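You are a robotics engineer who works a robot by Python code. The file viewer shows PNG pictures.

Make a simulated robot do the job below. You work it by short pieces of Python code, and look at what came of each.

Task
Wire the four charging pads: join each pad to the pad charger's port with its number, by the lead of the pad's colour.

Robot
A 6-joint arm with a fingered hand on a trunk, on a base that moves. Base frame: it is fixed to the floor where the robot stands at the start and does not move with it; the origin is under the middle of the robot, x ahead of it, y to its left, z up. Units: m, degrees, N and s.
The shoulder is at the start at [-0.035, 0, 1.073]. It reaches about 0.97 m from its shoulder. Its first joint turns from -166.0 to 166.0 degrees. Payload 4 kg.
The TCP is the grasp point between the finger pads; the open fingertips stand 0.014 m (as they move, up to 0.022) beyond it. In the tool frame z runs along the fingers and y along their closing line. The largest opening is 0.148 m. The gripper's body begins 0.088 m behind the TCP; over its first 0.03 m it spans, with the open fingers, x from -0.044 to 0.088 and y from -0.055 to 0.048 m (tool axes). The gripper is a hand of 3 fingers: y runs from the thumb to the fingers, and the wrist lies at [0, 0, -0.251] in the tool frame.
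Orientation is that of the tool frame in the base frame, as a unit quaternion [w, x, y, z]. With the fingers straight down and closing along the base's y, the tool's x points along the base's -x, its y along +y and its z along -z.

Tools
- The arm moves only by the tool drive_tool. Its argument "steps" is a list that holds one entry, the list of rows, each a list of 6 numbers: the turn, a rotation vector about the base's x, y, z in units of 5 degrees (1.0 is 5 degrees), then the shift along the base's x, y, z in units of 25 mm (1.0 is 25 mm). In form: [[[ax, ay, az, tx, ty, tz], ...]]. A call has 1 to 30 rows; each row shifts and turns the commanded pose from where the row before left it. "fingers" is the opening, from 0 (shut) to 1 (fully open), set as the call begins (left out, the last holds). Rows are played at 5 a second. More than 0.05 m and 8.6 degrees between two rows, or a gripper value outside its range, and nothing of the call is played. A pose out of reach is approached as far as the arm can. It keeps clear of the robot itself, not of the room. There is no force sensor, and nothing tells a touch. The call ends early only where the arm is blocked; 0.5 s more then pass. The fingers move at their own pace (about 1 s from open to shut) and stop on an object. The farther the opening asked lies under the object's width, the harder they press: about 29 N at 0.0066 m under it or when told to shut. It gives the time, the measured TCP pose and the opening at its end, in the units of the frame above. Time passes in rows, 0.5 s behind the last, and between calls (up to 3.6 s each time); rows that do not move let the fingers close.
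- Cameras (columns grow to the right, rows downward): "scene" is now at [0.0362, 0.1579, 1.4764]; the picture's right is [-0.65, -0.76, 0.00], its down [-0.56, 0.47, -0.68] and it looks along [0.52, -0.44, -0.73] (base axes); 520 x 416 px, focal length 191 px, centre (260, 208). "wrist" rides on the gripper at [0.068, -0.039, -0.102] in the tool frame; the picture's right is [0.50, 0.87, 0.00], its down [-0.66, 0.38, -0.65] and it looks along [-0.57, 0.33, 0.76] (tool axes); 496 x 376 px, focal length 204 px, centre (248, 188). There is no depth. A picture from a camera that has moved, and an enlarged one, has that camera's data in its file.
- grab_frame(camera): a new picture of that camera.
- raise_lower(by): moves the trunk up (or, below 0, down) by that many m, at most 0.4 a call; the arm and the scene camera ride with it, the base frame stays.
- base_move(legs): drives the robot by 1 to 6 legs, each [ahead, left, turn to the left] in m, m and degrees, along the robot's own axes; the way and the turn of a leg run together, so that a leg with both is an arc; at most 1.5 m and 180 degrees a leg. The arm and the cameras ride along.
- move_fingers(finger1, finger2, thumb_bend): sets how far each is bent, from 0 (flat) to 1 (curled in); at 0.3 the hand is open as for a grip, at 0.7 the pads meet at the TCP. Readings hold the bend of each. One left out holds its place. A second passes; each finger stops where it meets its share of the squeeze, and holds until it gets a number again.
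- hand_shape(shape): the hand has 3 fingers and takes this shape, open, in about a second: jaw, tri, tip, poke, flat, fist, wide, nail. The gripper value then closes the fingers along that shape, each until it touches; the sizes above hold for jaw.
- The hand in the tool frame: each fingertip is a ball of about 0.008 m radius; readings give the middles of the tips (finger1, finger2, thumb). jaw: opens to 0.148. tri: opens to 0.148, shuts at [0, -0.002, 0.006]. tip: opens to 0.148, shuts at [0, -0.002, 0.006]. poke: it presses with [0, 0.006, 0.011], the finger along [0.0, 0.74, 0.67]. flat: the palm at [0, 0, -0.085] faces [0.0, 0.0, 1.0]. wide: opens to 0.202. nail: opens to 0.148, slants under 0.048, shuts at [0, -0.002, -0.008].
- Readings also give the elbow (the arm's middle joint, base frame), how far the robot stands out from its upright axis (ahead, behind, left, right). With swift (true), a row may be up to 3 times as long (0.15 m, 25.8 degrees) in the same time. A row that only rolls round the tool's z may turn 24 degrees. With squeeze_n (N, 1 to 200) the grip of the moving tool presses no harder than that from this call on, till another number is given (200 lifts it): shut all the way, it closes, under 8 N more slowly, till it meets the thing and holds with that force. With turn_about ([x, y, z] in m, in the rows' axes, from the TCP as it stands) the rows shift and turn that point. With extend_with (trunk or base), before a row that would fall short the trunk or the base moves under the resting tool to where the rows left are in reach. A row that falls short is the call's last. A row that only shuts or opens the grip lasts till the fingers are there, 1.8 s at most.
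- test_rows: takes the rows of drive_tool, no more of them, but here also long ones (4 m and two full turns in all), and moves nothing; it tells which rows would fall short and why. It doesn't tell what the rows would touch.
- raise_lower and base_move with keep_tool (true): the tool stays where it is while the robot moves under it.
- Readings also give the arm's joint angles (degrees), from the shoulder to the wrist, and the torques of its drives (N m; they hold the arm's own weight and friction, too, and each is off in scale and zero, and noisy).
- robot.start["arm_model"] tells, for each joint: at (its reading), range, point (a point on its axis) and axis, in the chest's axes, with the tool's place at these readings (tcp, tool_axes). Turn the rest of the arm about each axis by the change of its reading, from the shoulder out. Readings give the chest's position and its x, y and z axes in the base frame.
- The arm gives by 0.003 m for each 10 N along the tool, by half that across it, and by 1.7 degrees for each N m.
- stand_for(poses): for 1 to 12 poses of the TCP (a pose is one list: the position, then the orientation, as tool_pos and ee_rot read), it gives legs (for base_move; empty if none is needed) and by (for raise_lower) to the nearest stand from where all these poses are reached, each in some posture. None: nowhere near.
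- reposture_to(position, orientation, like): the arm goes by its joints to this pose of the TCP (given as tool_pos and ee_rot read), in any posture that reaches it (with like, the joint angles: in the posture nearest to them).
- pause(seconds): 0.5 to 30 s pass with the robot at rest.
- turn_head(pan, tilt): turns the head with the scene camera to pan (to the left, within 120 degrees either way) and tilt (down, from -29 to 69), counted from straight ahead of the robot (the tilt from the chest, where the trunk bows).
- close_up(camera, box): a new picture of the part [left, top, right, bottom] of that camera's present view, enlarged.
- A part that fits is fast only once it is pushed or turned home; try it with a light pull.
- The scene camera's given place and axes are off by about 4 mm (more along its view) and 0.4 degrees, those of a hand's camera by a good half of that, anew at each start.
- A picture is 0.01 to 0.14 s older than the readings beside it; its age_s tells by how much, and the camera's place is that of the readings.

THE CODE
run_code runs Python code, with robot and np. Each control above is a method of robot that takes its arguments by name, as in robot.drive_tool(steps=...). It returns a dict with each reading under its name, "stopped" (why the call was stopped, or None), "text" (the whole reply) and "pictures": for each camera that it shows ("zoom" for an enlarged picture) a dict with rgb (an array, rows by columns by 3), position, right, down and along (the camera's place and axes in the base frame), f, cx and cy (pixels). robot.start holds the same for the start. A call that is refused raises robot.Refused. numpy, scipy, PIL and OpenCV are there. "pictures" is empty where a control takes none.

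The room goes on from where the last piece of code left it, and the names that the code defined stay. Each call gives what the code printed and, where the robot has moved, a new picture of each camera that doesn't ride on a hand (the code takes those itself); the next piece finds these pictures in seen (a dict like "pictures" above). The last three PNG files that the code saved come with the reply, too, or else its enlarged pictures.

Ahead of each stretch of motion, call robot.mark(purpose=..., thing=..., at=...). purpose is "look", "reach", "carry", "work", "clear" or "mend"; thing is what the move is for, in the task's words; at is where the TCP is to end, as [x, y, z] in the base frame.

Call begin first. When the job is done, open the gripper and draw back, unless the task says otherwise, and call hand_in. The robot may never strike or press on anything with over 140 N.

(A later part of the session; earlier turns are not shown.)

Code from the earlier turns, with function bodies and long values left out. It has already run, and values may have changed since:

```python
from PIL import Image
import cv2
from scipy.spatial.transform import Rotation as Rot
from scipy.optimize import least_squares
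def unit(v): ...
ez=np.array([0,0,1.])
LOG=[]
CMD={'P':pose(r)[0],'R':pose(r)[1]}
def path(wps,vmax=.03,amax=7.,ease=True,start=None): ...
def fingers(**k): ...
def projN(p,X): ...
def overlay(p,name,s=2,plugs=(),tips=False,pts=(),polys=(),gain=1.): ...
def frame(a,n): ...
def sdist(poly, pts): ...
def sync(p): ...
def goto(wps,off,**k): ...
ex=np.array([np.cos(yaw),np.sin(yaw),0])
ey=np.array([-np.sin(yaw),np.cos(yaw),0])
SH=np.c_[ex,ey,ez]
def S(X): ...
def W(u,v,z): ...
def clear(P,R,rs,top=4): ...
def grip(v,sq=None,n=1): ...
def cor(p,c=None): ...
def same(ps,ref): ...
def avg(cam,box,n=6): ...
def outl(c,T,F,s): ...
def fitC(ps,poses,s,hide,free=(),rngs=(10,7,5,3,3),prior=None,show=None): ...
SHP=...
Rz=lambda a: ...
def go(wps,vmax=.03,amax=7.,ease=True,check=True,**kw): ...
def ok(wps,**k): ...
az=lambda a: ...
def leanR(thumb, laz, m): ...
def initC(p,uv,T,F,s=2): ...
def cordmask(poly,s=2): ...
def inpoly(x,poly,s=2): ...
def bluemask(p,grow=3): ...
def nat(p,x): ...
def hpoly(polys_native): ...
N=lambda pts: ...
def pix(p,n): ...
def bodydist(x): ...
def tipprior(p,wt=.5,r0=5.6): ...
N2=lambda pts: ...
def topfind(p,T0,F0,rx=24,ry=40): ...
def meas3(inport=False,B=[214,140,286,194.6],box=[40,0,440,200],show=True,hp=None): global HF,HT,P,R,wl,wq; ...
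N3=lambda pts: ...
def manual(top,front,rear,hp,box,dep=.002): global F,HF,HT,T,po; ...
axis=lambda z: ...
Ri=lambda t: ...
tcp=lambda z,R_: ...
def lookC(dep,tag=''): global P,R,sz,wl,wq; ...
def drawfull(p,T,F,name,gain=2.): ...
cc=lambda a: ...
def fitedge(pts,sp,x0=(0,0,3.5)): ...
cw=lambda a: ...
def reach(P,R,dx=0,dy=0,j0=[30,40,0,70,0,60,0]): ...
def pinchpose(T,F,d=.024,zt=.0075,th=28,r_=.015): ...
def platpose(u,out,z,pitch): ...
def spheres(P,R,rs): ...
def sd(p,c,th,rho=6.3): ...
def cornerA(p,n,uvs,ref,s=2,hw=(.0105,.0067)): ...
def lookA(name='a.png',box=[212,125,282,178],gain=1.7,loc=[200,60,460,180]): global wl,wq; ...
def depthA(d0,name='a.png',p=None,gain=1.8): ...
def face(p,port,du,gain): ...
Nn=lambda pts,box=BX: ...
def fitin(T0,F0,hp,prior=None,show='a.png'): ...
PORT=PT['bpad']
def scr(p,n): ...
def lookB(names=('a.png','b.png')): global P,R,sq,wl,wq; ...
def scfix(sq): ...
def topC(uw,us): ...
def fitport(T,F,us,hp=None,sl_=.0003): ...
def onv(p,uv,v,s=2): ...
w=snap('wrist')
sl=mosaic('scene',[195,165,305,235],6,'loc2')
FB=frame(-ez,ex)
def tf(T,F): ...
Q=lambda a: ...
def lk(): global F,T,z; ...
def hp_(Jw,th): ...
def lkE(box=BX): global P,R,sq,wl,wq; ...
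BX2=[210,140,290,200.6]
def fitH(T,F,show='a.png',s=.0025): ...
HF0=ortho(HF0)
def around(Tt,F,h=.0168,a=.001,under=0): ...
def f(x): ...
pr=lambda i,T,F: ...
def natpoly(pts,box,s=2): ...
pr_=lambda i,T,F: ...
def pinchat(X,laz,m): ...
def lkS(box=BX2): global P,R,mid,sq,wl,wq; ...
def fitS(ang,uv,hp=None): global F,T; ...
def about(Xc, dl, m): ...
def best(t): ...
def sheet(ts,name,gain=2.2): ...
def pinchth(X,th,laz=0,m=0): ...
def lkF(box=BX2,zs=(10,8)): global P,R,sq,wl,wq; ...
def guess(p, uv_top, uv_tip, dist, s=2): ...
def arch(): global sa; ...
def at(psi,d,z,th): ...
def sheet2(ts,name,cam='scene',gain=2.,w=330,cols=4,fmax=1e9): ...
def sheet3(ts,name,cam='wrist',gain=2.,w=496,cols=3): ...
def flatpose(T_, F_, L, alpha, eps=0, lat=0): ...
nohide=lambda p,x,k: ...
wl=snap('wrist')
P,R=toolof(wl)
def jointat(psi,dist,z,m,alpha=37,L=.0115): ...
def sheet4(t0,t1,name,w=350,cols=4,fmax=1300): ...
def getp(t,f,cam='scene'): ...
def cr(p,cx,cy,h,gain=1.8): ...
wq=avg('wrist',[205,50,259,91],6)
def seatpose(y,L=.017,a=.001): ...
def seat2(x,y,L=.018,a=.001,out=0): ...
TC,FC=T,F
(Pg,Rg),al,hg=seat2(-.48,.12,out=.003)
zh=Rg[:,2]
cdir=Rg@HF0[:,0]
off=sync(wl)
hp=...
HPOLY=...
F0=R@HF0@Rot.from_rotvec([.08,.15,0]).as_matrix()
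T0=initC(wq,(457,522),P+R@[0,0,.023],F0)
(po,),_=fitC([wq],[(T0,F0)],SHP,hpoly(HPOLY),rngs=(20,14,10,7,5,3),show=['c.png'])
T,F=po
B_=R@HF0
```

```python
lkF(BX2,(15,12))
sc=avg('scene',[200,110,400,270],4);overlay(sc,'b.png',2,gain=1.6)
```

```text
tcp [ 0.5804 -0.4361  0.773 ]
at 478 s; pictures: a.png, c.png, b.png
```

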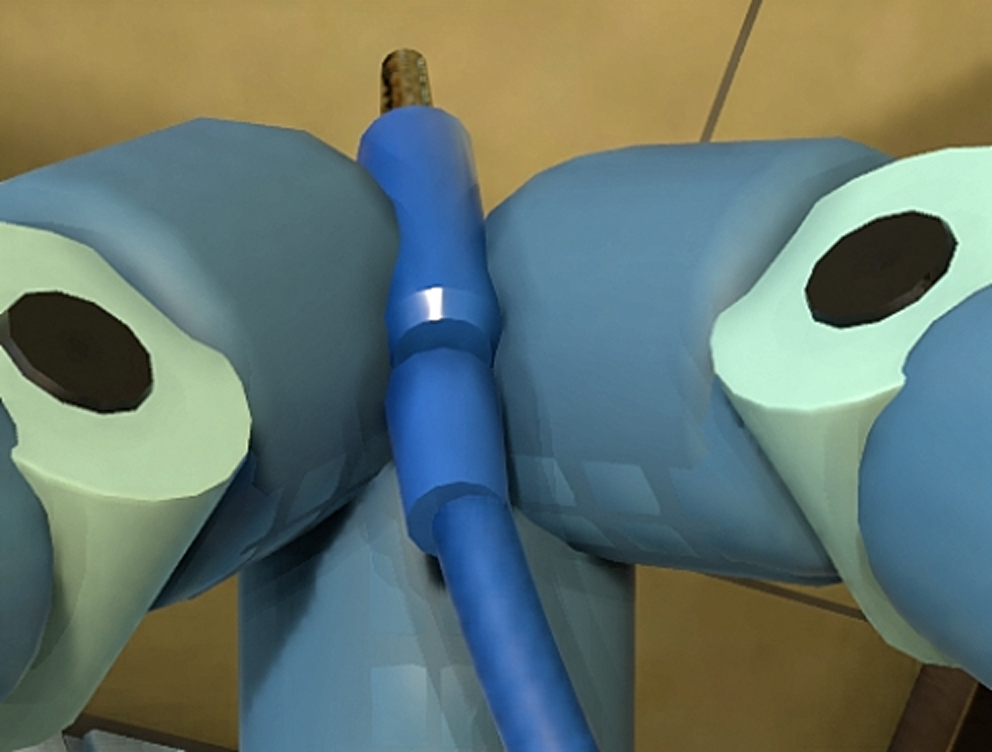

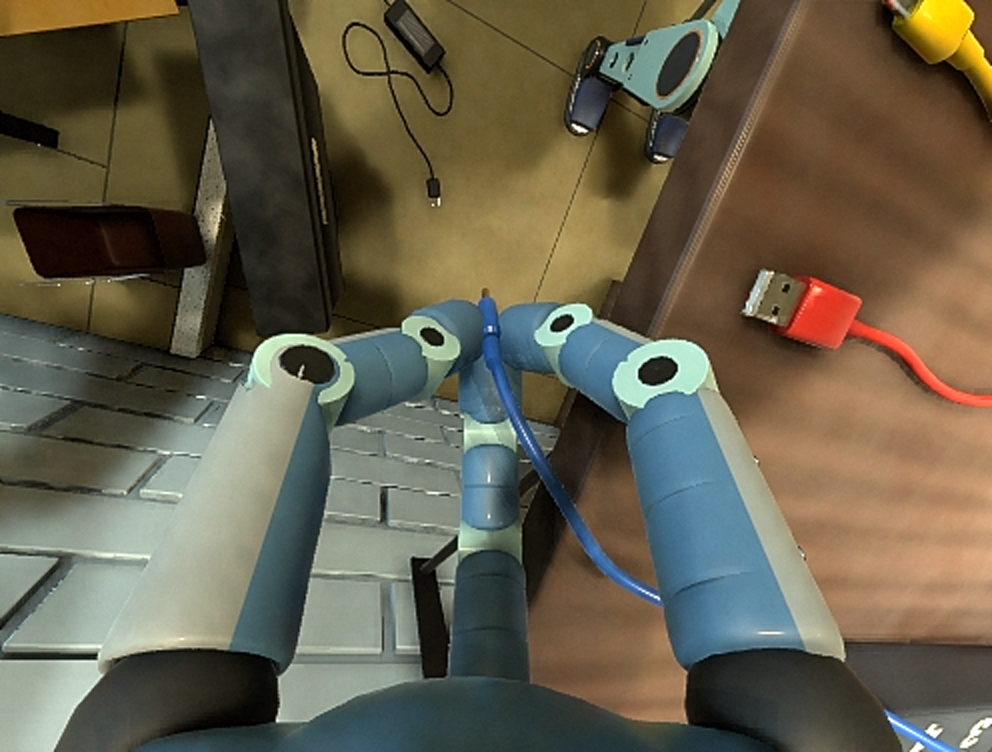

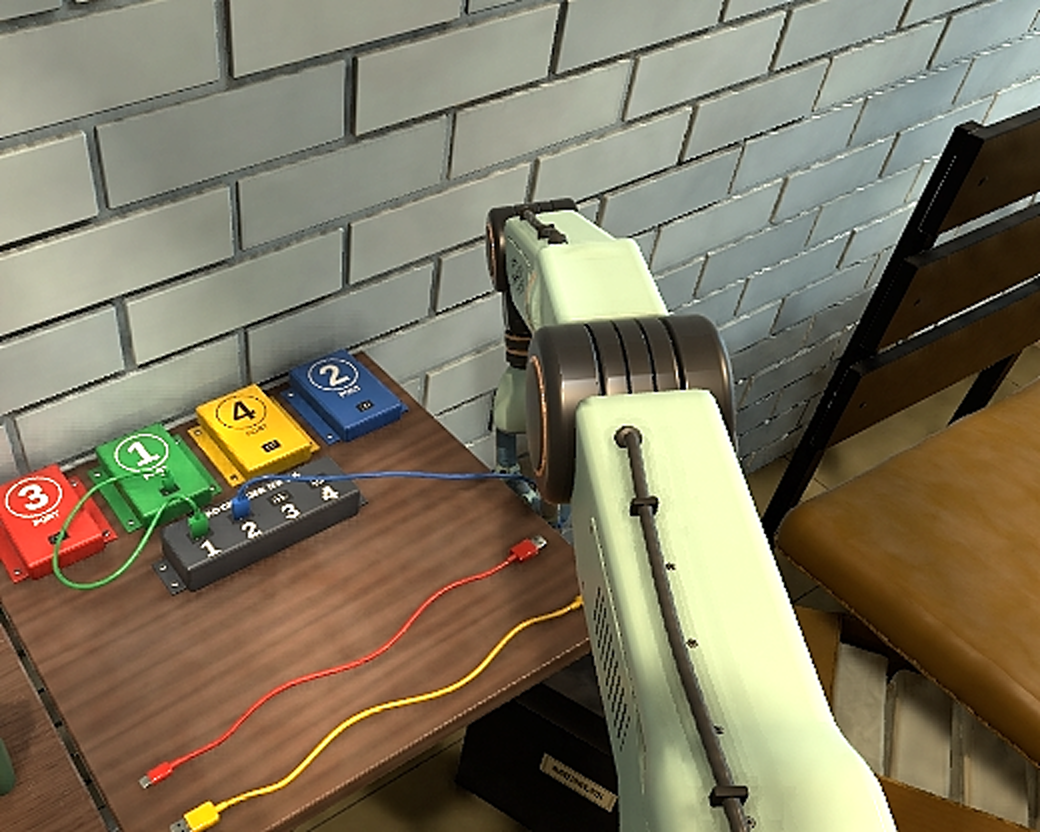

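```python
last=None
for i,p in enumerate(LOG):
    if p['cam']=='wrist':
        r_=np.linalg.norm(p['tips'][:,:2],axis=1)*1000
        key=(round(p['t']))
        if r_.max()<14 and key!=last and p['f']>800:
            print(i,p['t'],r_.round(1),int(p['f']),S(p['P']).round(3));last=key
```

```text
39 11.8 [ 7.   5.5 12.1] 853 [0.625 0.009 0.823]
48 16.8 [10.4 10.2 11.7] 853 [0.625 0.01  0.818]
51 18.1 [ 8.8  8.5 11.7] 853 [0.622 0.01  0.838]
59 22.4 [10.8 11.  10.9] 853 [0.623 0.01  0.818]
60 23.7 [ 7.1  9.4 12.3] 853 [0.623 0.008 0.837]
74 31.5 [11.9 11.5 12.2] 1235 [0.622 0.02  0.844]
77 35.5 [12.8 12.1 11.6] 1235 [0.622 0.019 0.818]
110 61.8 [9.5 9.4 6.1] 921 [ 0.641 -0.444  0.781]
113 65.7 [7.4 7.3 6.7] 921 [ 0.642 -0.445  0.776]
127 76.5 [10.9  9.9  9.6] 921 [ 0.645 -0.451  0.742]
132 81.3 [10.5  9.8  9.6] 921 [ 0.6  -0.19  1.14]
142 91.5 [10.8  9.8  9.6] 1010 [ 0.676 -0.132  0.875]
148 92.8 [10.8  9.8  9.6] 1225 [ 0.685 -0.125  0.867]
164 94.0 [10.8  9.8  9.6] 2021 [ 0.685 -0.125  0.863]
168 94.7 [10.8 10.8  7.7] 1235 [ 0.685 -0.127  0.862]
171 95.8 [10.6 10.1  8.1] 1235 [ 0.685 -0.126  0.857]
177 96.7 [10.8 10.3  7.2] 1010 [ 0.685 -0.126  0.855]
180 97.6 [10.8 10.3  7.2] 1010 [ 0.685 -0.127  0.854]
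186 99.2 [9.  9.6 5.1] 1010 [ 0.685 -0.127  0.847]
195 102.5 [10.4 10.   7.6] 1010 [ 0.686 -0.125  0.848]
198 103.7 [10.4  9.3 10. ] 1010 [ 0.685 -0.125  0.852]
224 116.4 [9.7 9.5 8.6] 1219 [ 0.412 -0.099  0.794]
226 120.7 [8.1 9.6 7.2] 1219 [ 0.759 -0.131  0.864]
233 122.2 [8.1 9.6 7.2] 2021 [ 0.756 -0.131  0.847]
236 123.0 [8.1 9.6 7.2] 2021 [ 0.757 -0.13   0.843]
239 123.9 [7.8 8.9 6.8] 2021 [ 0.758 -0.132  0.841]
245 124.7 [7.8 8.1 6.8] 1688 [ 0.757 -0.131  0.839]
251 126.0 [8.2 8.2 5. ] 1688 [ 0.757 -0.131  0.838]
254 127.1 [13.3 13.9 10.5] 1688 [ 0.757 -0.127  0.844]
258 129.1 [6.9 7.3 2.7] 1688 [ 0.758 -0.131  0.837]
278 136.6 [ 9.8  8.8 10.3] 817 [ 0.758 -0.117  0.844]
283 149.4 [ 8.9  7.8 10.3] 817 [ 0.761 -0.12   0.844]
286 150.4 [ 8.4  7.8 10.3] 817 [ 0.761 -0.122  0.842]
289 151.1 [8.4 7.1 9.3] 817 [ 0.759 -0.12   0.842]
301 158.7 [ 5.6 13.8  5.1] 1535 [ 0.757 -0.073  0.83 ]
320 176.3 [9.6 6.9 6.9] 1688 [ 0.406 -0.117  0.797]
328 180.7 [11.5 12.2  8.3] 1688 [ 0.41  -0.114  0.798]
331 184.9 [9.8 8.3 7. ] 1299 [ 0.756 -0.125  0.858]
336 185.7 [9.8 8.3 7. ] 1406 [ 0.758 -0.129  0.847]
342 187.5 [9.4 8.3 7. ] 1406 [ 0.757 -0.129  0.844]
345 188.7 [8.1 4.8 6.7] 1406 [ 0.757 -0.129  0.841]
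348 189.8 [11.4 11.9  3.3] 1406 [ 0.757 -0.128  0.839]
352 191.7 [13.5 11.4  2.7] 1406 [ 0.753 -0.129  0.837]
356 192.7 [9.6 5.3 9. ] 817 [ 0.758 -0.129  0.84 ]
358 193.9 [9.6 5.3 9. ] 1406 [ 0.757 -0.131  0.84 ]
365 198.7 [6.6 8.  7.9] 817 [ 0.756 -0.115  0.855]
370 200.4 [6.6 8.  8.1] 817 [ 0.757 -0.125  0.856]
375 201.6 [6.6 8.  8.5] 817 [ 0.757 -0.126  0.854]
385 203.1 [5.7 6.6 7.6] 817 [ 0.759 -0.127  0.852]
442 237.0 [10.  10.7  9.8] 1010 [ 0.581 -0.441  0.698]
452 250.2 [ 9.8 10.7  8.6] 1583 [ 0.685 -0.163  0.891]
459 251.8 [ 9.8 10.7  8.6] 1447 [ 0.684 -0.155  0.873]
464 252.6 [ 9.8 10.7  8.6] 1447 [ 0.685 -0.153  0.869]
467 254.2 [ 9.8 10.1  8.6] 1447 [ 0.684 -0.155  0.865]
472 255.3 [9.6 9.8 7. ] 1447 [ 0.685 -0.154  0.863]
476 257.8 [10.8 11.   8.8] 1010 [ 0.685 -0.155  0.863]
480 259.0 [9.3 9.3 6.7] 1010 [ 0.684 -0.154  0.861]
484 260.1 [9.  9.3 6.7] 1010 [ 0.685 -0.156  0.856]
488 261.0 [9.  9.1 6.7] 1010 [ 0.683 -0.154  0.853]
510 274.2 [11.3  8.3  8.8] 1125 [ 0.684 -0.121  0.854]
511 274.9 [10.1  8.3  8.8] 1125 [ 0.685 -0.121  0.852]
524 283.8 [10.7  6.   8.7] 1447 [ 0.672 -0.448  0.765]
526 285.1 [7.5 2.9 4.6] 1447 [ 0.672 -0.448  0.765]
531 288.3 [7.5 2.9 4.6] 1125 [ 0.756 -0.349  0.859]
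542 289.3 [7.5 2.9 4.6] 1447 [ 0.756 -0.347  0.846]
546 289.8 [7.5 2.9 4.6] 1447 [ 0.754 -0.349  0.848]
554 291.3 [8.3 2.5 3.5] 1447 [ 0.755 -0.348  0.844]
560 292.1 [8.3 2.5 3.6] 1447 [ 0.754 -0.348  0.841]
564 293.2 [6.7 6.8 4.4] 1447 [ 0.755 -0.347  0.837]
572 294.3 [7.2 5.3 5.3] 1010 [ 0.753 -0.353  0.84 ]
577 295.8 [7.1 5.3 5.3] 1010 [ 0.76  -0.348  0.88 ]
591 304.3 [6.2 6.1 5.9] 1447 [ 0.703 -0.427  0.811]
596 308.1 [10.1 10.   9.8] 1447 [ 0.701 -0.432  0.8  ]
599 310.0 [ 8.8  7.4 11.9] 1447 [ 0.702 -0.433  0.803]
619 319.9 [9.9 7.7 6.6] 1447 [ 0.677 -0.443  0.781]
622 324.6 [10.4  6.6  6.6] 1447 [ 0.756 -0.345  0.861]
627 325.6 [10.4  6.6  6.6] 1447 [ 0.755 -0.346  0.848]
636 327.0 [9.7 6.6 6.6] 1447 [ 0.755 -0.345  0.845]
641 327.8 [10.2  6.6  6.6] 1447 [ 0.757 -0.346  0.847]
651 328.8 [10.2  6.6  6.6] 1447 [ 0.757 -0.346  0.847]
661 329.8 [9.9 6.6 6.6] 1447 [ 0.757 -0.346  0.846]
671 331.6 [9.9 6.6 6.6] 1447 [ 0.757 -0.347  0.846]
681 332.6 [9.9 6.6 6.6] 1447 [ 0.756 -0.346  0.848]
691 334.0 [9.9 6.6 6.6] 1447 [ 0.757 -0.345  0.845]
696 334.6 [11.6  6.6  6.6] 1447 [ 0.756 -0.345  0.844]
701 335.9 [10.4  9.9 10.7] 1447 [ 0.758 -0.343  0.848]
706 337.2 [11.7  3.3 11.6] 1447 [ 0.759 -0.342  0.848]
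713 338.3 [ 9.8  8.5 10.3] 1447 [ 0.759 -0.342  0.848]
722 343.0 [ 9.8  8.5 10.3] 1125 [ 0.676 -0.443  0.777]
725 344.3 [13.3 13.9 13.6] 1125 [ 0.676 -0.444  0.778]
737 349.5 [12.4 12.   8.2] 1447 [ 0.67  -0.445  0.785]
781 368.3 [10.4  8.8  8.5] 921 [ 0.64  -0.439  0.784]
784 370.4 [10.4  8.8  8.5] 921 [ 0.686 -0.448  0.787]
874 449.4 [ 9.1 13.1  6.9] 1266 [ 0.578 -0.426  0.841]
877 451.7 [ 8.4 13.9  8. ] 1266 [ 0.514 -0.452  0.83 ]
881 457.8 [ 9.4 13.9  7.6] 1266 [ 0.509 -0.459  0.83 ]
895 472.1 [8.6 4.6 7.9] 1266 [ 0.582 -0.437  0.773]
at 478 s; pictures: none, as the robot has not moved
```

```python
def crop(p,box=(222,140,278,190),k=10,gain=2.2):
    # resample a wrist picture to a native-pixel box
    s=p['f']/204.0;x0=248-p['cx']/s;y0=188-p['cy']/s
    M=np.array([[k/s,0,(x0-box[0])*k],[0,k/s,(y0-box[1])*k]])
    return np.clip(cv2.warpAffine(p['rgb'],M,((box[2]-box[0])*k,(box[3]-box[1])*k),flags=cv2.INTER_CUBIC)*gain,0,255).astype(np.uint8)
ims=[]
for i in [113,526,564,619,696,895]:
    im=crop(LOG[i]).copy();r_=np.linalg.norm(LOG[i]['tips'][:,:2],axis=1)*1000
    cv2.putText(im,f"{i} {r_.round(1)}",(5,20),0,.6,(255,255,255),1);ims.append(im)
Image.fromarray(np.vstack([np.hstack(ims[:3]),np.hstack(ims[3:])])).save('a.png')
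```

```text
at 478 s; pictures: a.png
```

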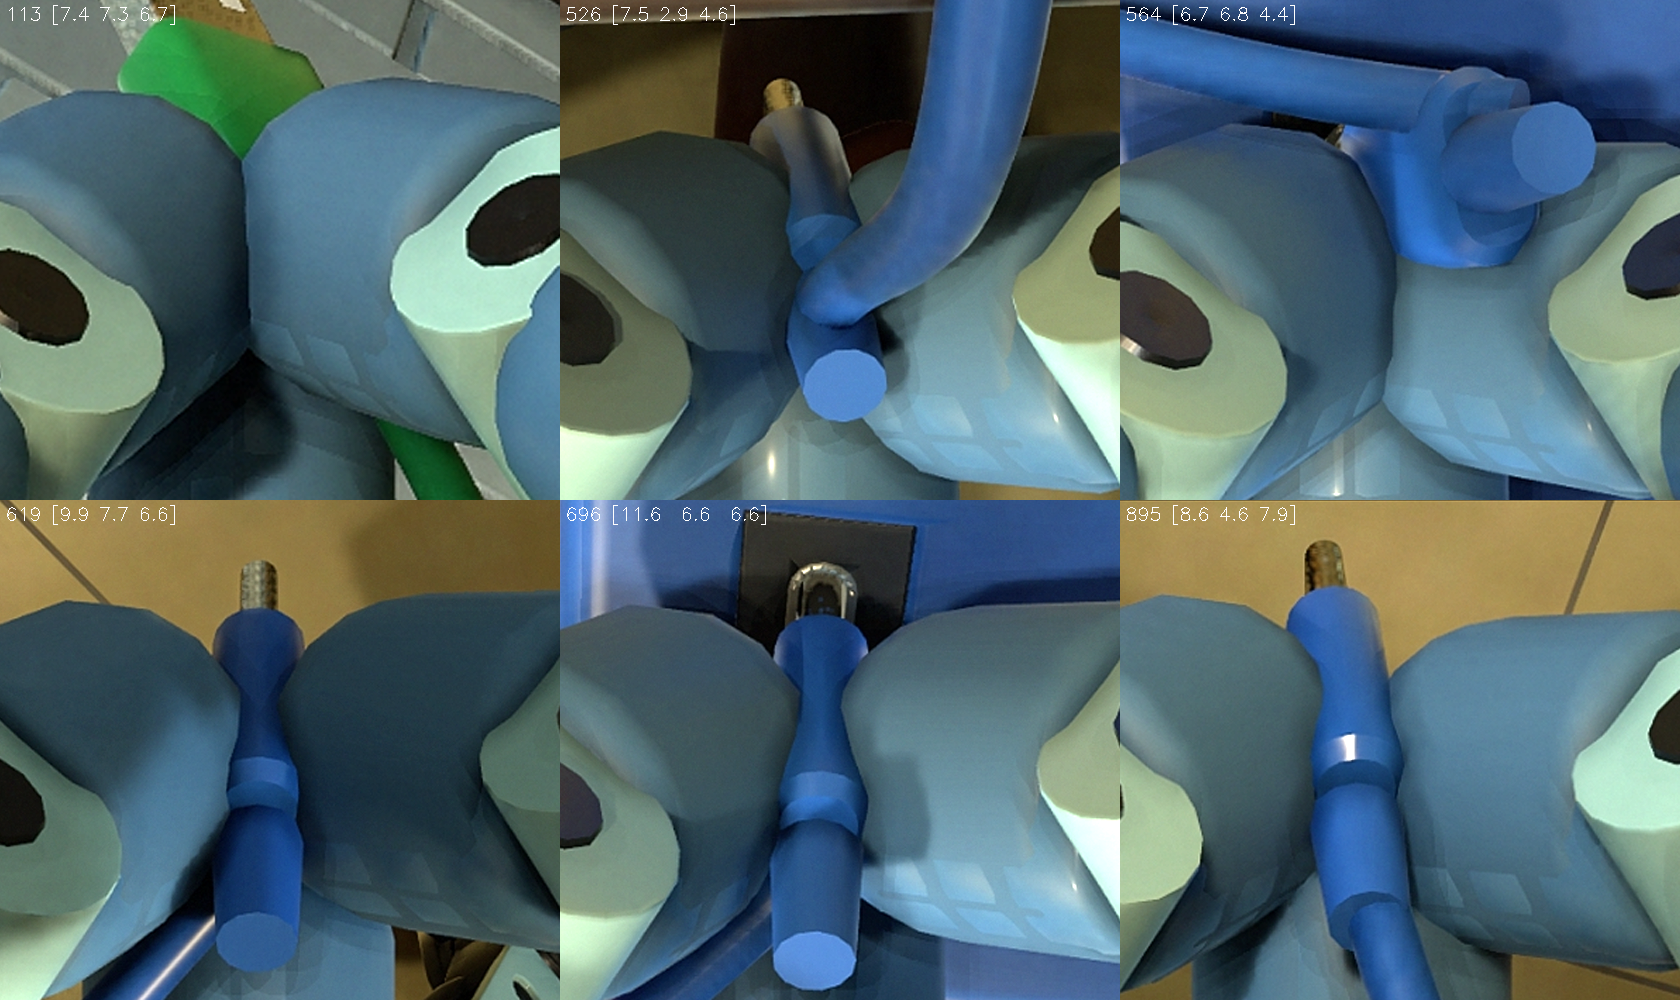

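```python
robot.mark(purpose='mend',thing='blue lead, pad plug',at=[float(x) for x in CMD['P']])
fingers(finger2=0.703)
lkF(BX2,(15,12))
T,F=fitin(T,F,HPOLY,show='c.png')
print(np.linalg.norm(wq['tips'][:,:2],axis=1)*1000)
Image.fromarray(np.hstack([crop(LOG[895]),crop(wq)])).save('a.png')
```

```text
None t 478.7 pos [0.5189, -0.5105, 0.773] bend [0.7, 0.71, 0.69] tips [[0.006, 0.0072, 0.0047], [-0.0063, 0.0041, 0.0052], [0.0, -0.0083, 0.0054]]
tcp [ 0.5804 -0.4361  0.773 ]
med res 0.7 n 175 {}
HT [ 5.73 -6.39 20.25] HF [[0.954, 0.3, 0.014], [-0.296, 0.946, -0.132], [-0.053, 0.122, 0.991]] tips [[-2.9, 11.0, -17.2], [-13.8, 4.5, -16.5], [-4.1, -5.3, -14.5]]
[9.3723 7.5166 8.3   ]
at 479 s; pictures: scene, b.png, c.png, a.png
```

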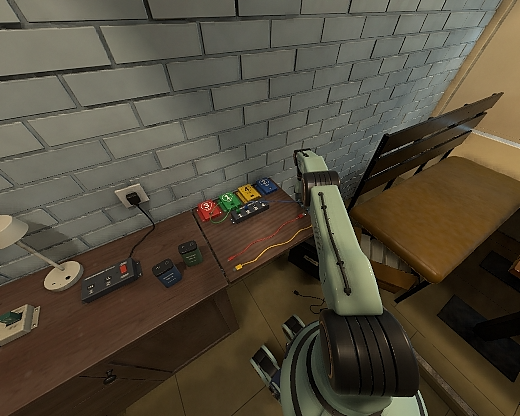

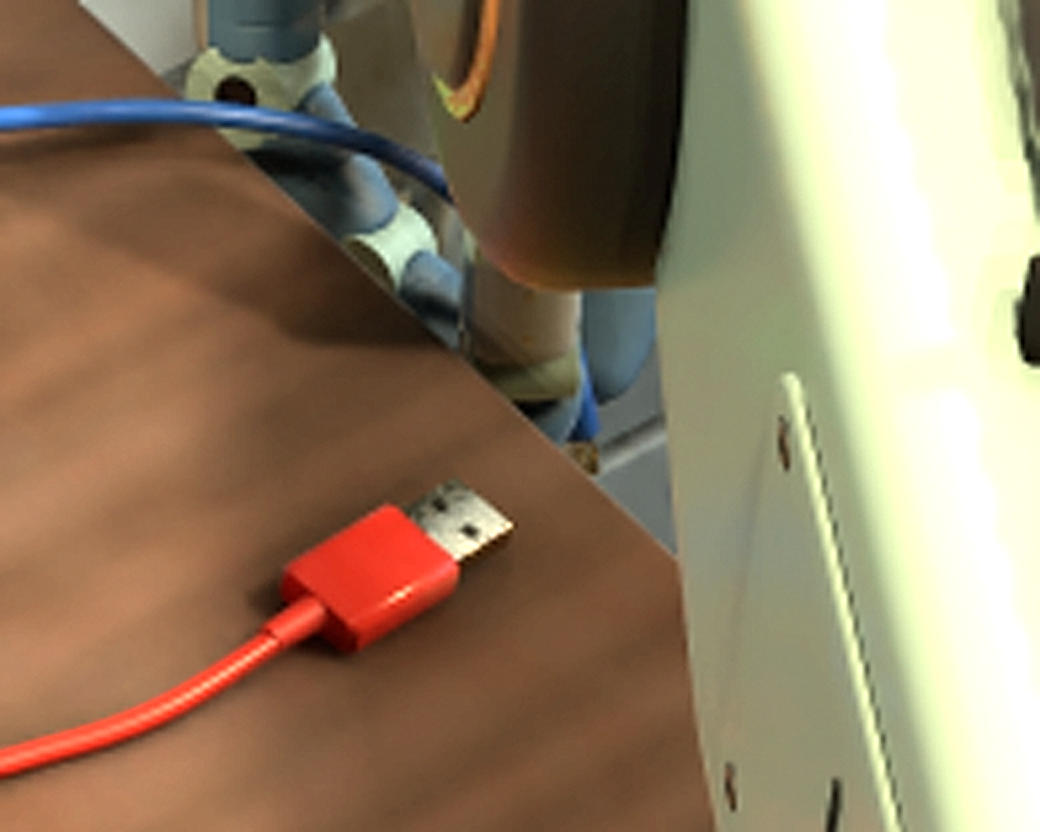

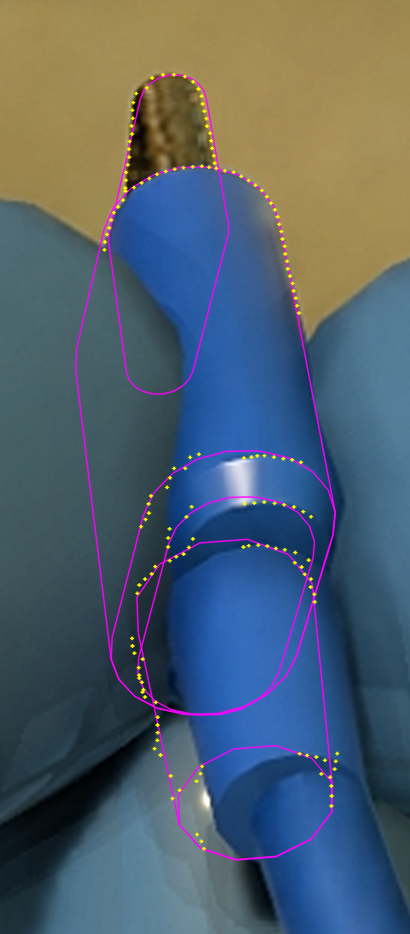

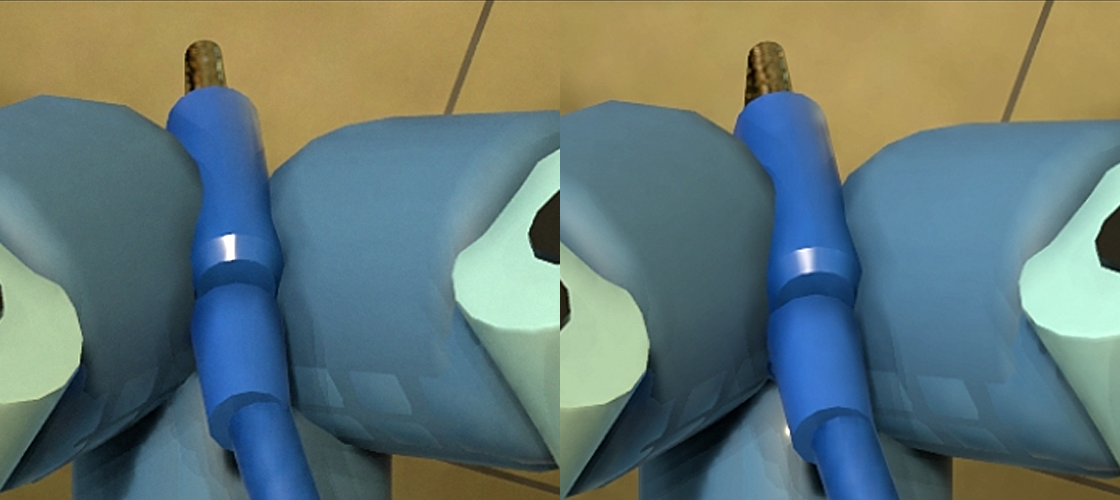

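```python
zq=avg('wrist',[225,139,275,193],8);same([zq],wl)
print(zq['f'],zq['cx'],zq['cy'],zq['rgb'].shape)
Image.fromarray(crop(zq,(230,140,268,192),20,2.6)).save('a.png')
```

```text
1422.5 234.1 341.2 (376, 496, 3)
at 479 s; pictures: a.png
```

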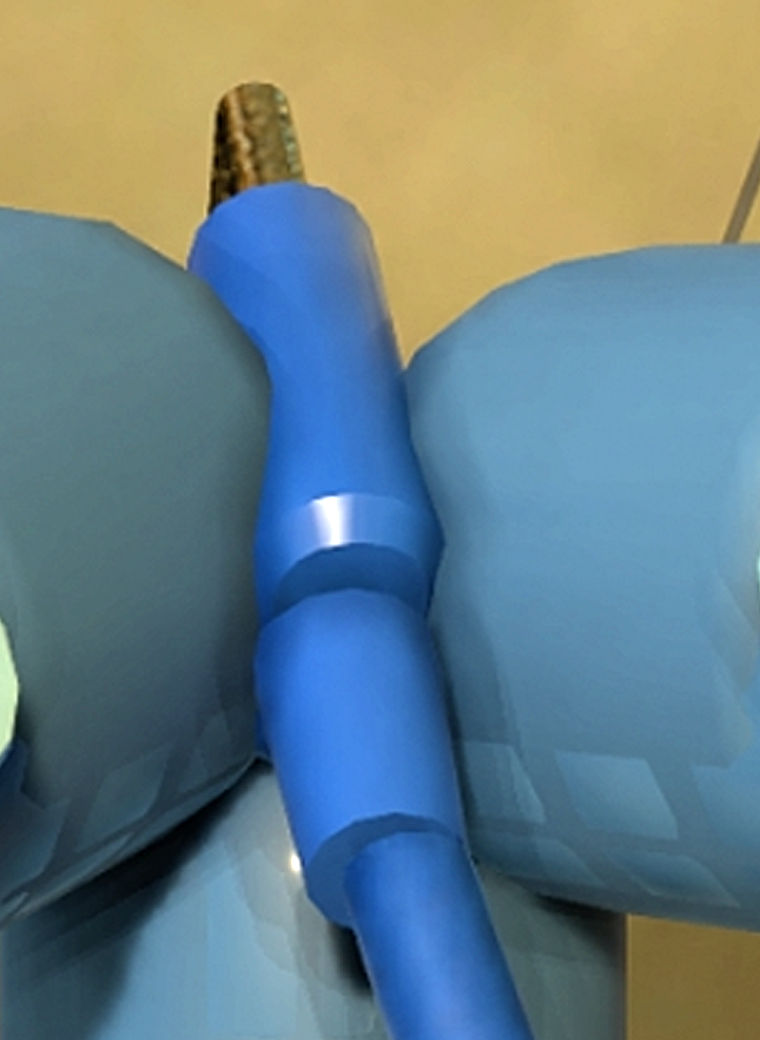

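```python
cv_=lambda pts:np.array(pts)/20+[230,140]
HPOLY=[cv_([(-400,190),(110,215),(195,262),(275,360),(282,420),(268,540),(268,620),(245,660),(250,740),(275,760),(-400,1100)]),
       cv_([(1200,230),(560,250),(398,365),(400,440),(436,520),(452,560),(450,700),(490,860),(1200,1000)]),
       cv_([(338,870),(400,838),(480,835),(620,1250),(440,1250),(335,930)])]
Q=Rot.from_rotvec(F[:,2]*np.radians(0)).as_matrix()
wq_=wq
for roll in (-8,0,8):
    F0=Rot.from_rotvec(F[:,2]*np.radians(roll)).as_matrix()@F
    F0=Rot.from_rotvec(F0[:,0]*np.radians(-2)).as_matrix()@F0
    T1,F1=fitin(T,F0,HPOLY,show='c.png')
    print('roll',np.degrees(np.arctan2(*(R.T@F1)[[1,0],0]))+30)
```

```text
med res 0.79 n 195 {}
HT [ 7.71 -7.32 16.31] HF [[0.953, 0.303, 0.015], [-0.299, 0.948, -0.111], [-0.048, 0.101, 0.994]] tips [[-5.4, 12.1, -13.2], [-16.2, 5.5, -12.5], [-6.5, -4.4, -10.8]]
roll 12.576558745372218
med res 0.54 n 191 {}
HT [ 7.56 -8.51 15.86] HF [[1.0, -0.027, -0.005], [0.026, 0.989, -0.146], [0.009, 0.146, 0.989]] tips [[-1.2, 13.9, -13.3], [-13.6, 11.3, -12.3], [-7.6, -1.1, -10.3]]
roll 31.510337567744763
med res 0.49 n 185 {}
HT [ 8.04 -8.98 14.79] HF [[0.996, -0.092, -0.013], [0.089, 0.985, -0.149], [0.026, 0.147, 0.989]] tips [[-0.9, 14.6, -12.4], [-13.4, 12.8, -11.2], [-8.2, 0.0, -9.3]]
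roll 35.089016190760645
at 479 s; pictures: c.png
```

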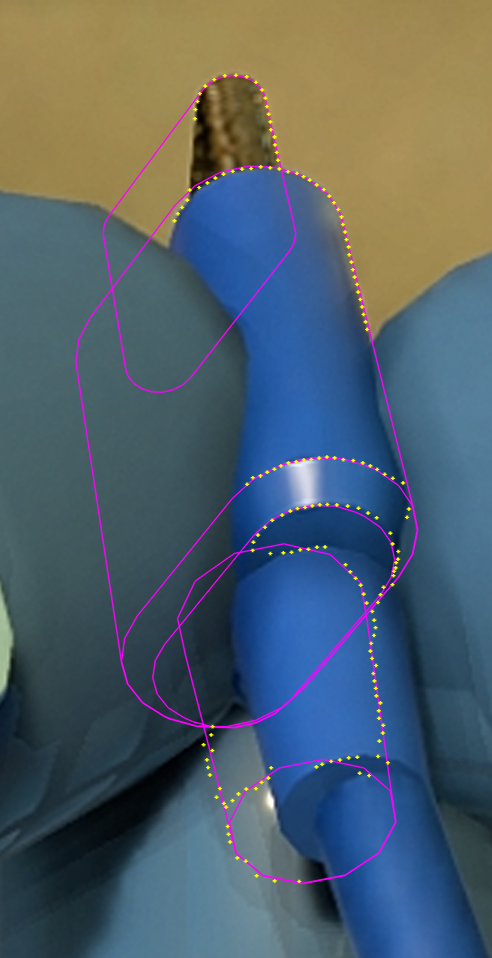

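```python
def fitpts(p,T,F,pts,s=SHP):
    c=cor(p);k=p['f']/w['f']
    E={n:(np.array(v)-[w['cx'],w['cy']])*k+[p['cx'],p['cy']] for n,v in pts.items()}
    def un(x):
        Q=Rot.from_rotvec(x[3:]*.05).as_matrix();C=T-F[:,2]*.025;F2=Q@F;return C+x[:3]*1e-3+F2[:,2]*.025,F2
    def f(x):
        H=outl(c,*un(x),s);return np.concatenate([x*.05]+[sdist(H[n],e) for n,e in E.items()])
    sol=least_squares(f,np.zeros(6),diff_step=None,jac=lambda x:np.array([(f(x+e*4e-3)-f(x-e*4e-3))/8e-3 for e in np.eye(6)]).T);print('rms',sol.fun[6:].std().round(2));return un(sol.x)
pts={'metal':cv_([(250,83),(219,100),(210,200),(288,100),(304,180)]),'body':cv_([(195,250),(215,205),(280,183),(340,198),(370,235),(400,360),(442,545)]),
'rear1':cv_([(300,502),(350,493),(400,505)]),'rear2':cv_([(285,580),(310,558),(360,544),(410,560)]),
'relief':cv_([(365,588),(300,607),(257,650),(257,700),(305,880),(420,615),(462,820)]),'top':cv_([(305,880),(330,835),(395,812),(450,828),(330,917)])}
T1,F1=fitpts(wq,T,F,pts)
print((R.T@(T1-P)*1000).round(2),(R.T@F1).round(3).tolist())
(po,),_=fitC([wq],[(T1,F1)],SHP,hpoly(HPOLY),rngs=(4,3,3),show=['c.png']);T,F=po
def rep(T,F):
    H=R.T@F;t=R.T@(T-P)*1000;cd=np.array([.866,-.5,0]);td=np.array([.5,.866,0])
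    print('tip cam,thin,down',np.round([t@cd,t@td,t[2]],2),'tilt to cam, to f1',np.degrees([H[:,2]@cd,H[:,2]@td]).round(1),'roll',np.degrees(np.arctan2(H[:,0]@td,H[:,0]@cd)).round(1),'tips',[(F.T@(P+R@t_-T)*1000).round(1).tolist() for t_ in wq['tips']])
rep(T1,F1);rep(T,F)
```

```text
rms 0.7
[ 5.14 -5.94 21.86] [[0.899, 0.437, 0.023], [-0.427, 0.888, -0.172], [-0.096, 0.145, 0.985]]
med res 0.23 n 226 {}
tip cam,thin,down [ 7.42 -2.58 21.86] tilt to cam, to f1 [ 6.1 -7.9] roll 4.6 tips [[-3.2, 9.6, -19.1], [-13.0, 1.5, -18.4], [-2.0, -6.7, -15.9]]
tip cam,thin,down [ 8.13 -2.55 20.52] tilt to cam, to f1 [ 5.5 -7.8] roll 5.0 tips [[-4.1, 9.8, -17.8], [-14.0, 1.9, -17.0], [-3.1, -6.5, -14.7]]
at 479 s; pictures: c.png
```

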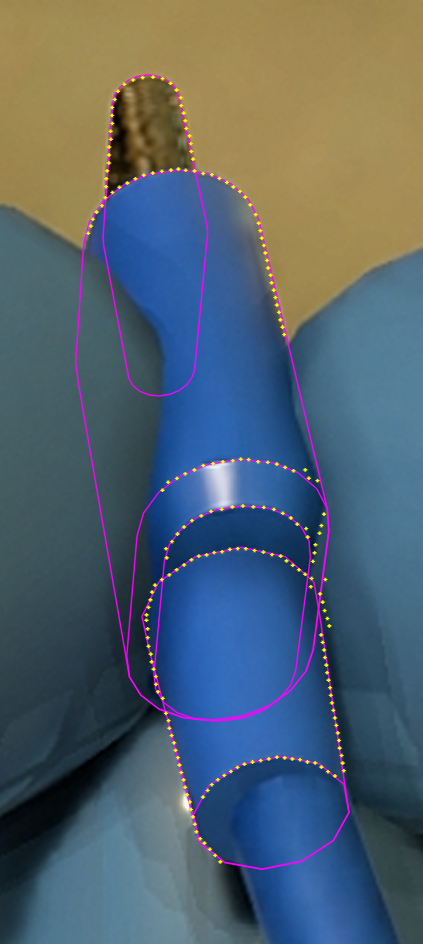

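```python
HT=R.T@(T-P);HF=R.T@F
off=sync(wl);print(off[0]*1000,np.degrees(Rot.from_matrix(off[1]).as_rotvec()))
print(S(PORT),(SH.T@FB).round(2))
for FBx in (FB,frame(-ez,-ex)):
    Pq,Rq=tf(PORT+ez*.011,FBx);y=-Rq[:,1];print('theta',np.degrees(np.arctan2(y@ey,y@ex))%360,S(Pq),reach(Pq,Rq))
Ph,Rh=tf(PORT+ez*.011,FB)
rs=[.0094,.0075,.0083]
wps=[(P-R[:,2]*.02+ez*.01-ey*.004,leanR(262,345,21)),(W(.615,-.435,.85),leanR(248,345,12)),(W(.69,-.395,.895),leanR(205,0,2)),(Ph+ez*.022+ey*-.004-ex*.008,Rot.from_rotvec(ez*np.radians(8)).as_matrix()@Rh),(Ph,Rh)]
print(clear(P,R,rs),np.degrees(Rot.from_matrix(wps[0][1]@R.T).magnitude()))
wo=[(p_+off[0],off[1]@r_) for p_,r_ in wps]
print(ok(wo),len(path(wo)[0]))
rows,pp,rr=path(wo)
for p_,r_ in zip(pp,rr): 
    p_=p_-off[0];r_=off[1].T@r_;print(S(p_).round(3),clear(p_,r_,rs,1),round(S(p_+r_@HT)[2],3))
```

```text
[1.1668 0.063  0.8342] [ 0.0113  0.0833 -0.1965]
[ 0.7561 -0.341   0.8242] [[-0.  1.  0.]
 [ 1. -0.  0.]
 [ 0.  0. -1.]]
theta 154.76167208409305 [ 0.7563 -0.3471  0.8566] ([31.0, 52.0, 0.0, 57.0, 5.0, 53.0, 0.0], np.float64(0.0))
theta 334.76167208409305 [ 0.756  -0.3349  0.8566] ([31.0, 75.0, 0.0, 8.0, 5.0, 93.0, -172.0], np.float64(0.131))
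[(np.float64(4.8), 'mj1', 'shelf'), (np.float64(6.4), 'dj0', 'shelf'), (np.float64(8.1), 'l0', 'shelf'), (np.float64(9.5), 'l1', 'shelf')] 5.560831688387186
every row is in reach 18
[ 0.58  -0.436  0.773] [(np.float64(4.8), 'mj1', 'shelf')] 0.757
[ 0.585 -0.44   0.788] [(np.float64(12.5), 'dj0', 'shelf')] 0.771
[ 0.594 -0.441  0.814] [(np.float64(24.3), 'cap0', 'shelf')] 0.796
[ 0.606 -0.438  0.837] [(np.float64(35.3), 'tip0', 'shelf')] 0.819
[ 0.617 -0.434  0.852] [(np.float64(45.6), 'tip0', 'shelf')] 0.834
[ 0.63  -0.429  0.864] [(np.float64(54.0), 'tip0', 'shelf')] 0.845
[ 0.642 -0.423  0.874] [(np.float64(62.4), 'tip0', 'shelf')] 0.855
[ 0.655 -0.416  0.882] [(np.float64(70.2), 'tip0', 'shelf')] 0.863
[ 0.667 -0.409  0.889] [(np.float64(76.6), 'tip0', 'shelf')] 0.87
[ 0.679 -0.402  0.894] [(np.float64(80.7), 'tip0', 'shelf')] 0.874
[ 0.69  -0.395  0.895] [(np.float64(76.3), 'tip0', 'bpad')] 0.875
[ 0.701 -0.387  0.895] [(np.float64(68.8), 'tip0', 'bpad')] 0.874
[ 0.711 -0.379  0.893] [(np.float64(62.5), 'tip0', 'bpad')] 0.873
[ 0.721 -0.371  0.891] [(np.float64(57.1), 'tip0', 'bpad')] 0.87
[ 0.73  -0.364  0.888] [(np.float64(52.5), 'tip0', 'bpad')] 0.867
[ 0.739 -0.357  0.884] [(np.float64(48.2), 'tip2', 'bpad')] 0.863
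[ 0.748 -0.351  0.879] [(np.float64(42.1), 'tip2', 'bpad')] 0.858
[ 0.754 -0.348  0.866] [(np.float64(29.2), 'tip2', 'bpad')] 0.845
[ 0.756 -0.347  0.857] [(np.float64(19.6), 'tip2', 'bpad')] 0.835
at 479 s; pictures: scene
```

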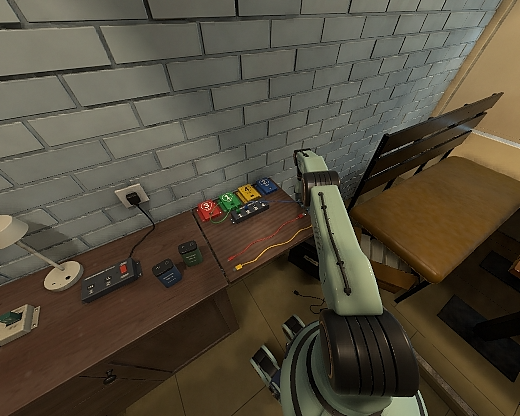

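```python
robot.mark(purpose='carry',thing='blue lead, plug for the blue pad',at=[float(x) for x in Ph])
goto(wps,off)
T,F=lookB()
overlay(wl,'c.png',1,gain=1.8)
```

```text
rows 18 t 482.8 pos [ 0.7038 -0.4446  0.8569] err mm [-0.7  0.1 -0.5] deg [-0.11 -0.29 -0.15] j [31.0, 51.5, 0.0, 57.1, 4.4, 53.2, 0.7] tq [2.52, -24.46, 0.27, -6.99, -0.06, -0.36, 0.02] bend [0.7, 0.71, 0.69] tips [[0.006, 0.0072, 0.0047], [-0.0063, 0.0041, 0.0052], [0.0, -0.0083, 0.0054]]
located by ['bs1', 'bs2', 'port'] shift mm [0.4  0.97 1.04] [-0.02  0.1   0.03] res [-0.03 -0.11 -0.12 -0.02  0.18  0.15]
located by ['bs1', 'bs2', 'port'] shift mm [0.38 0.95 1.03] [-0.02  0.1   0.03] res [-0.03 -0.09 -0.11 -0.03  0.16  0.13]
[('bs1', 0.68), ('bs2', 0.97), ('port', 0.88), ('two', 0.52, 'no')]
tip-port if the grip is unchanged [ 0.4151 -0.3109 12.0941] [[0.003, 1.0, 0.003], [1.0, -0.003, -0.003], [-0.003, 0.003, -1.0]]
at 483 s; pictures: scene, a.png, b.png, c.png
```

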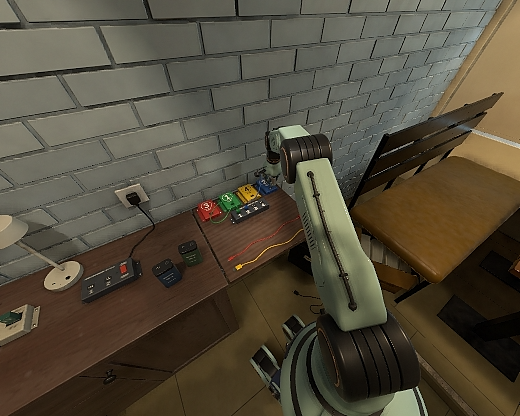

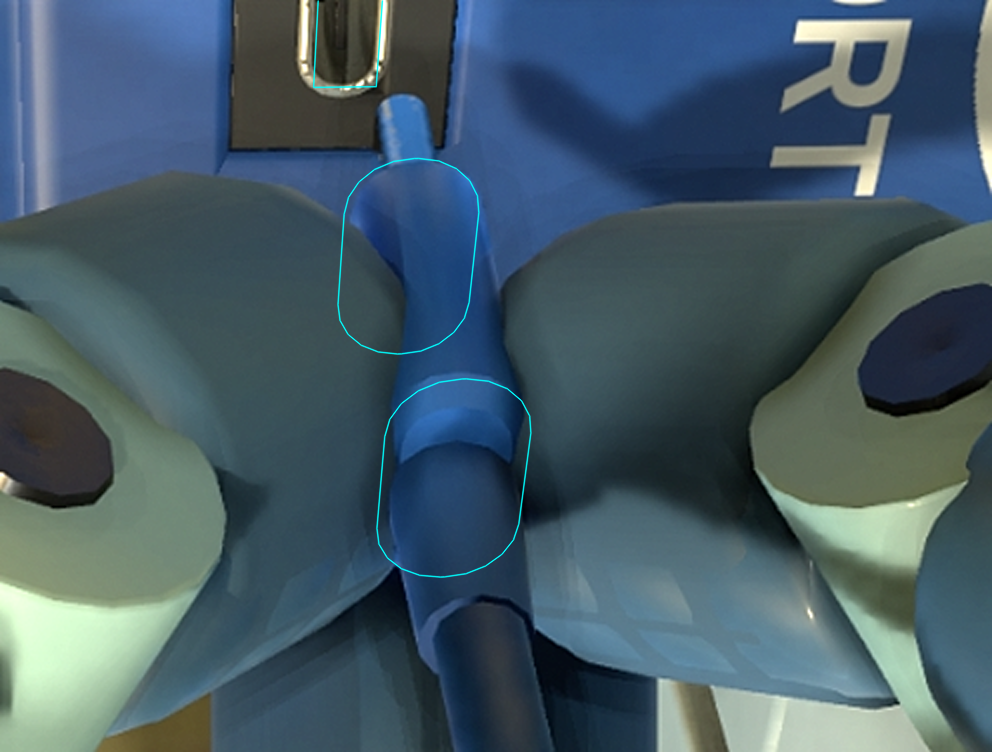

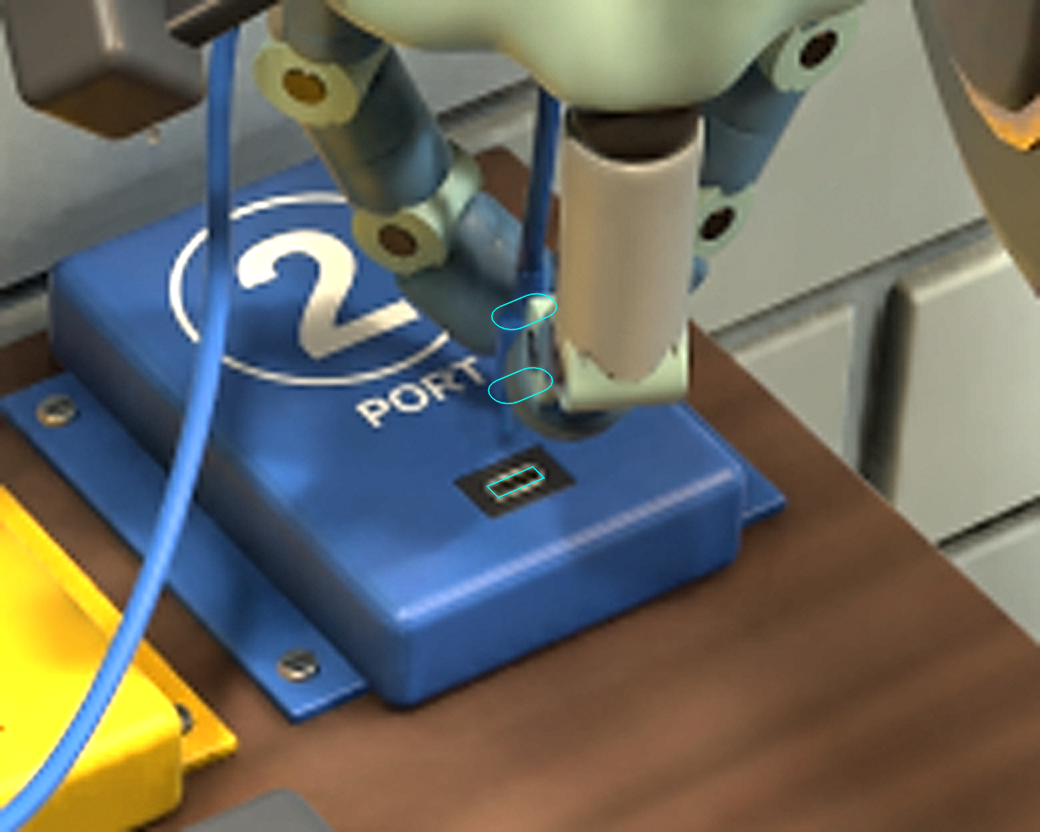

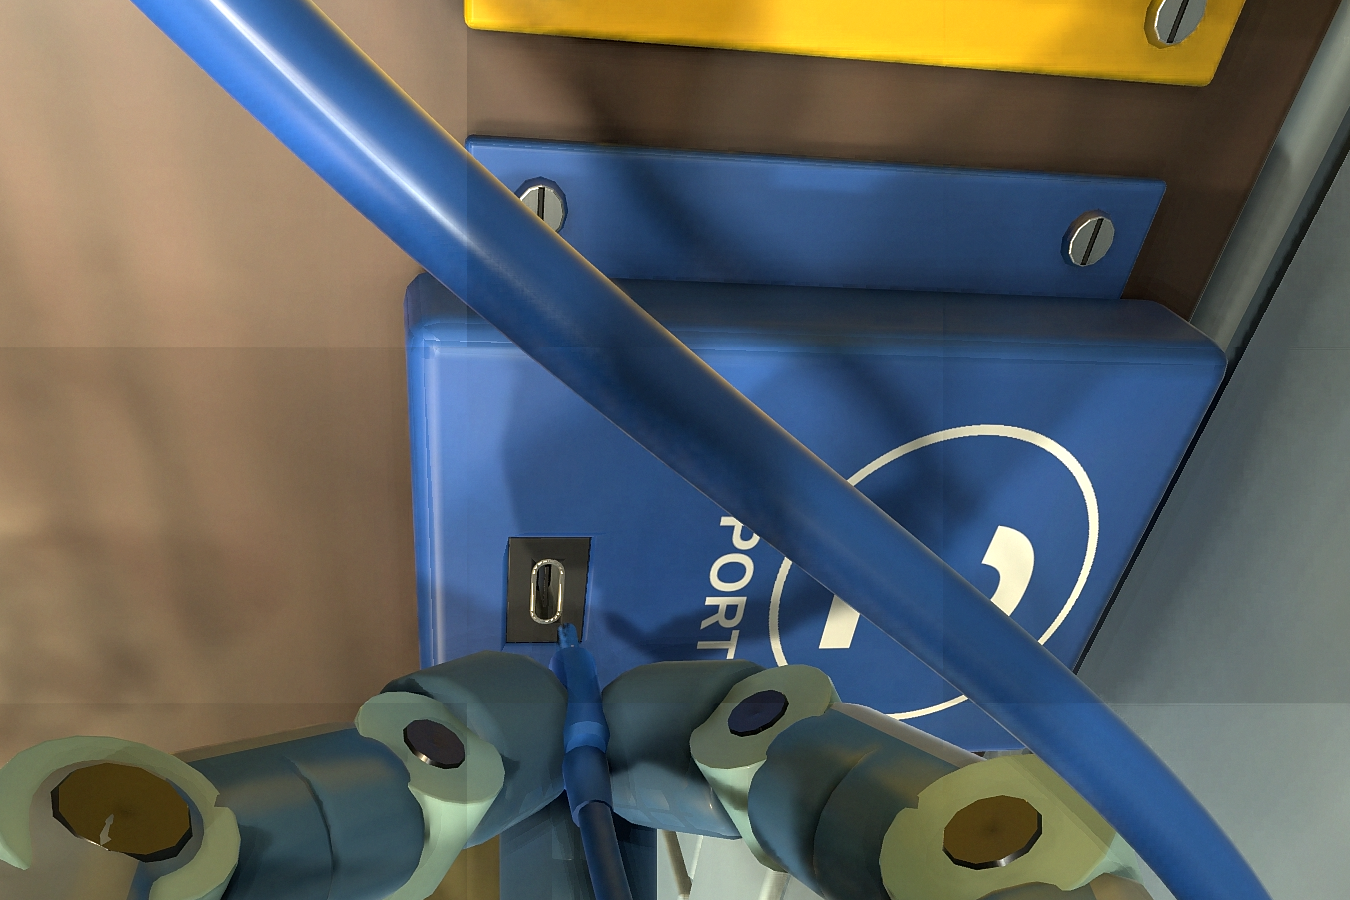

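```python
T0,F0=T,F
(po,),_=fitC([wq],[(T,F)],SHP,hpoly(HPOLY),rngs=(4,3,3),show=['c.png']);T1,F1=po
rep(T0,F0);rep(T1,F1);print(S(T1-PORT)*1000,(SH.T@F1).round(3).tolist())
u_=projN(cor(sl),PORT+ez*.014)/6+[195,165];sq=avg('scene',[u_[0]-6.25,u_[1]-5,u_[0]+6.25,u_[1]+5],16);scfix(sq)
los=unit(T0-cor(wq)['position']);print('los',SH.T@los)
H0=outl(cor(sq),T0,F0,SHP);H1=outl(cor(sq),T0+los*.003,F0,SHP)
im=cv2.resize(np.clip(sq['rgb']*2.2,0,255).astype(np.uint8),None,fx=2,fy=2,interpolation=cv2.INTER_CUBIC);im0=im.copy()
for H,c_ in((H0,(255,0,255)),(H1,(255,255,0))):
    for k in('metal','body','relief'): cv2.polylines(im,[np.round((H[k]*2-.5)*16).astype(np.int32)],True,c_,1,cv2.LINE_AA,4)
Image.fromarray(np.hstack([im0[:,300:800],im[:,300:800]])).save('b.png')
```

```text
med res 0.22 n 250 {}
tip cam,thin,down [ 8.13 -2.55 20.52] tilt to cam, to f1 [ 5.5 -7.8] roll 5.0 tips [[-4.1, 9.8, -17.8], [-14.0, 1.9, -17.0], [-3.1, -6.5, -14.7]]
tip cam,thin,down [ 7.75 -2.12 20.35] tilt to cam, to f1 [ 3.6 -6.3] roll 5.1 tips [[-4.3, 9.9, -17.2], [-14.1, 2.0, -16.3], [-3.2, -6.4, -14.5]]
[ 0.832  -0.6353 12.363 ] [[0.009, 0.999, 0.032], [0.999, -0.008, -0.034], [-0.034, 0.032, -0.999]]
located by ['s', 's', 's'] shift mm [ 0.45  0.08 -0.73] [-0.03  0.01  0.  ] res [-0.02  0.06  0.17 -0.02 -0.15 -0.04]
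los [ 0.1358 -0.5737 -0.8077]
at 483 s; pictures: c.png, b.png
```

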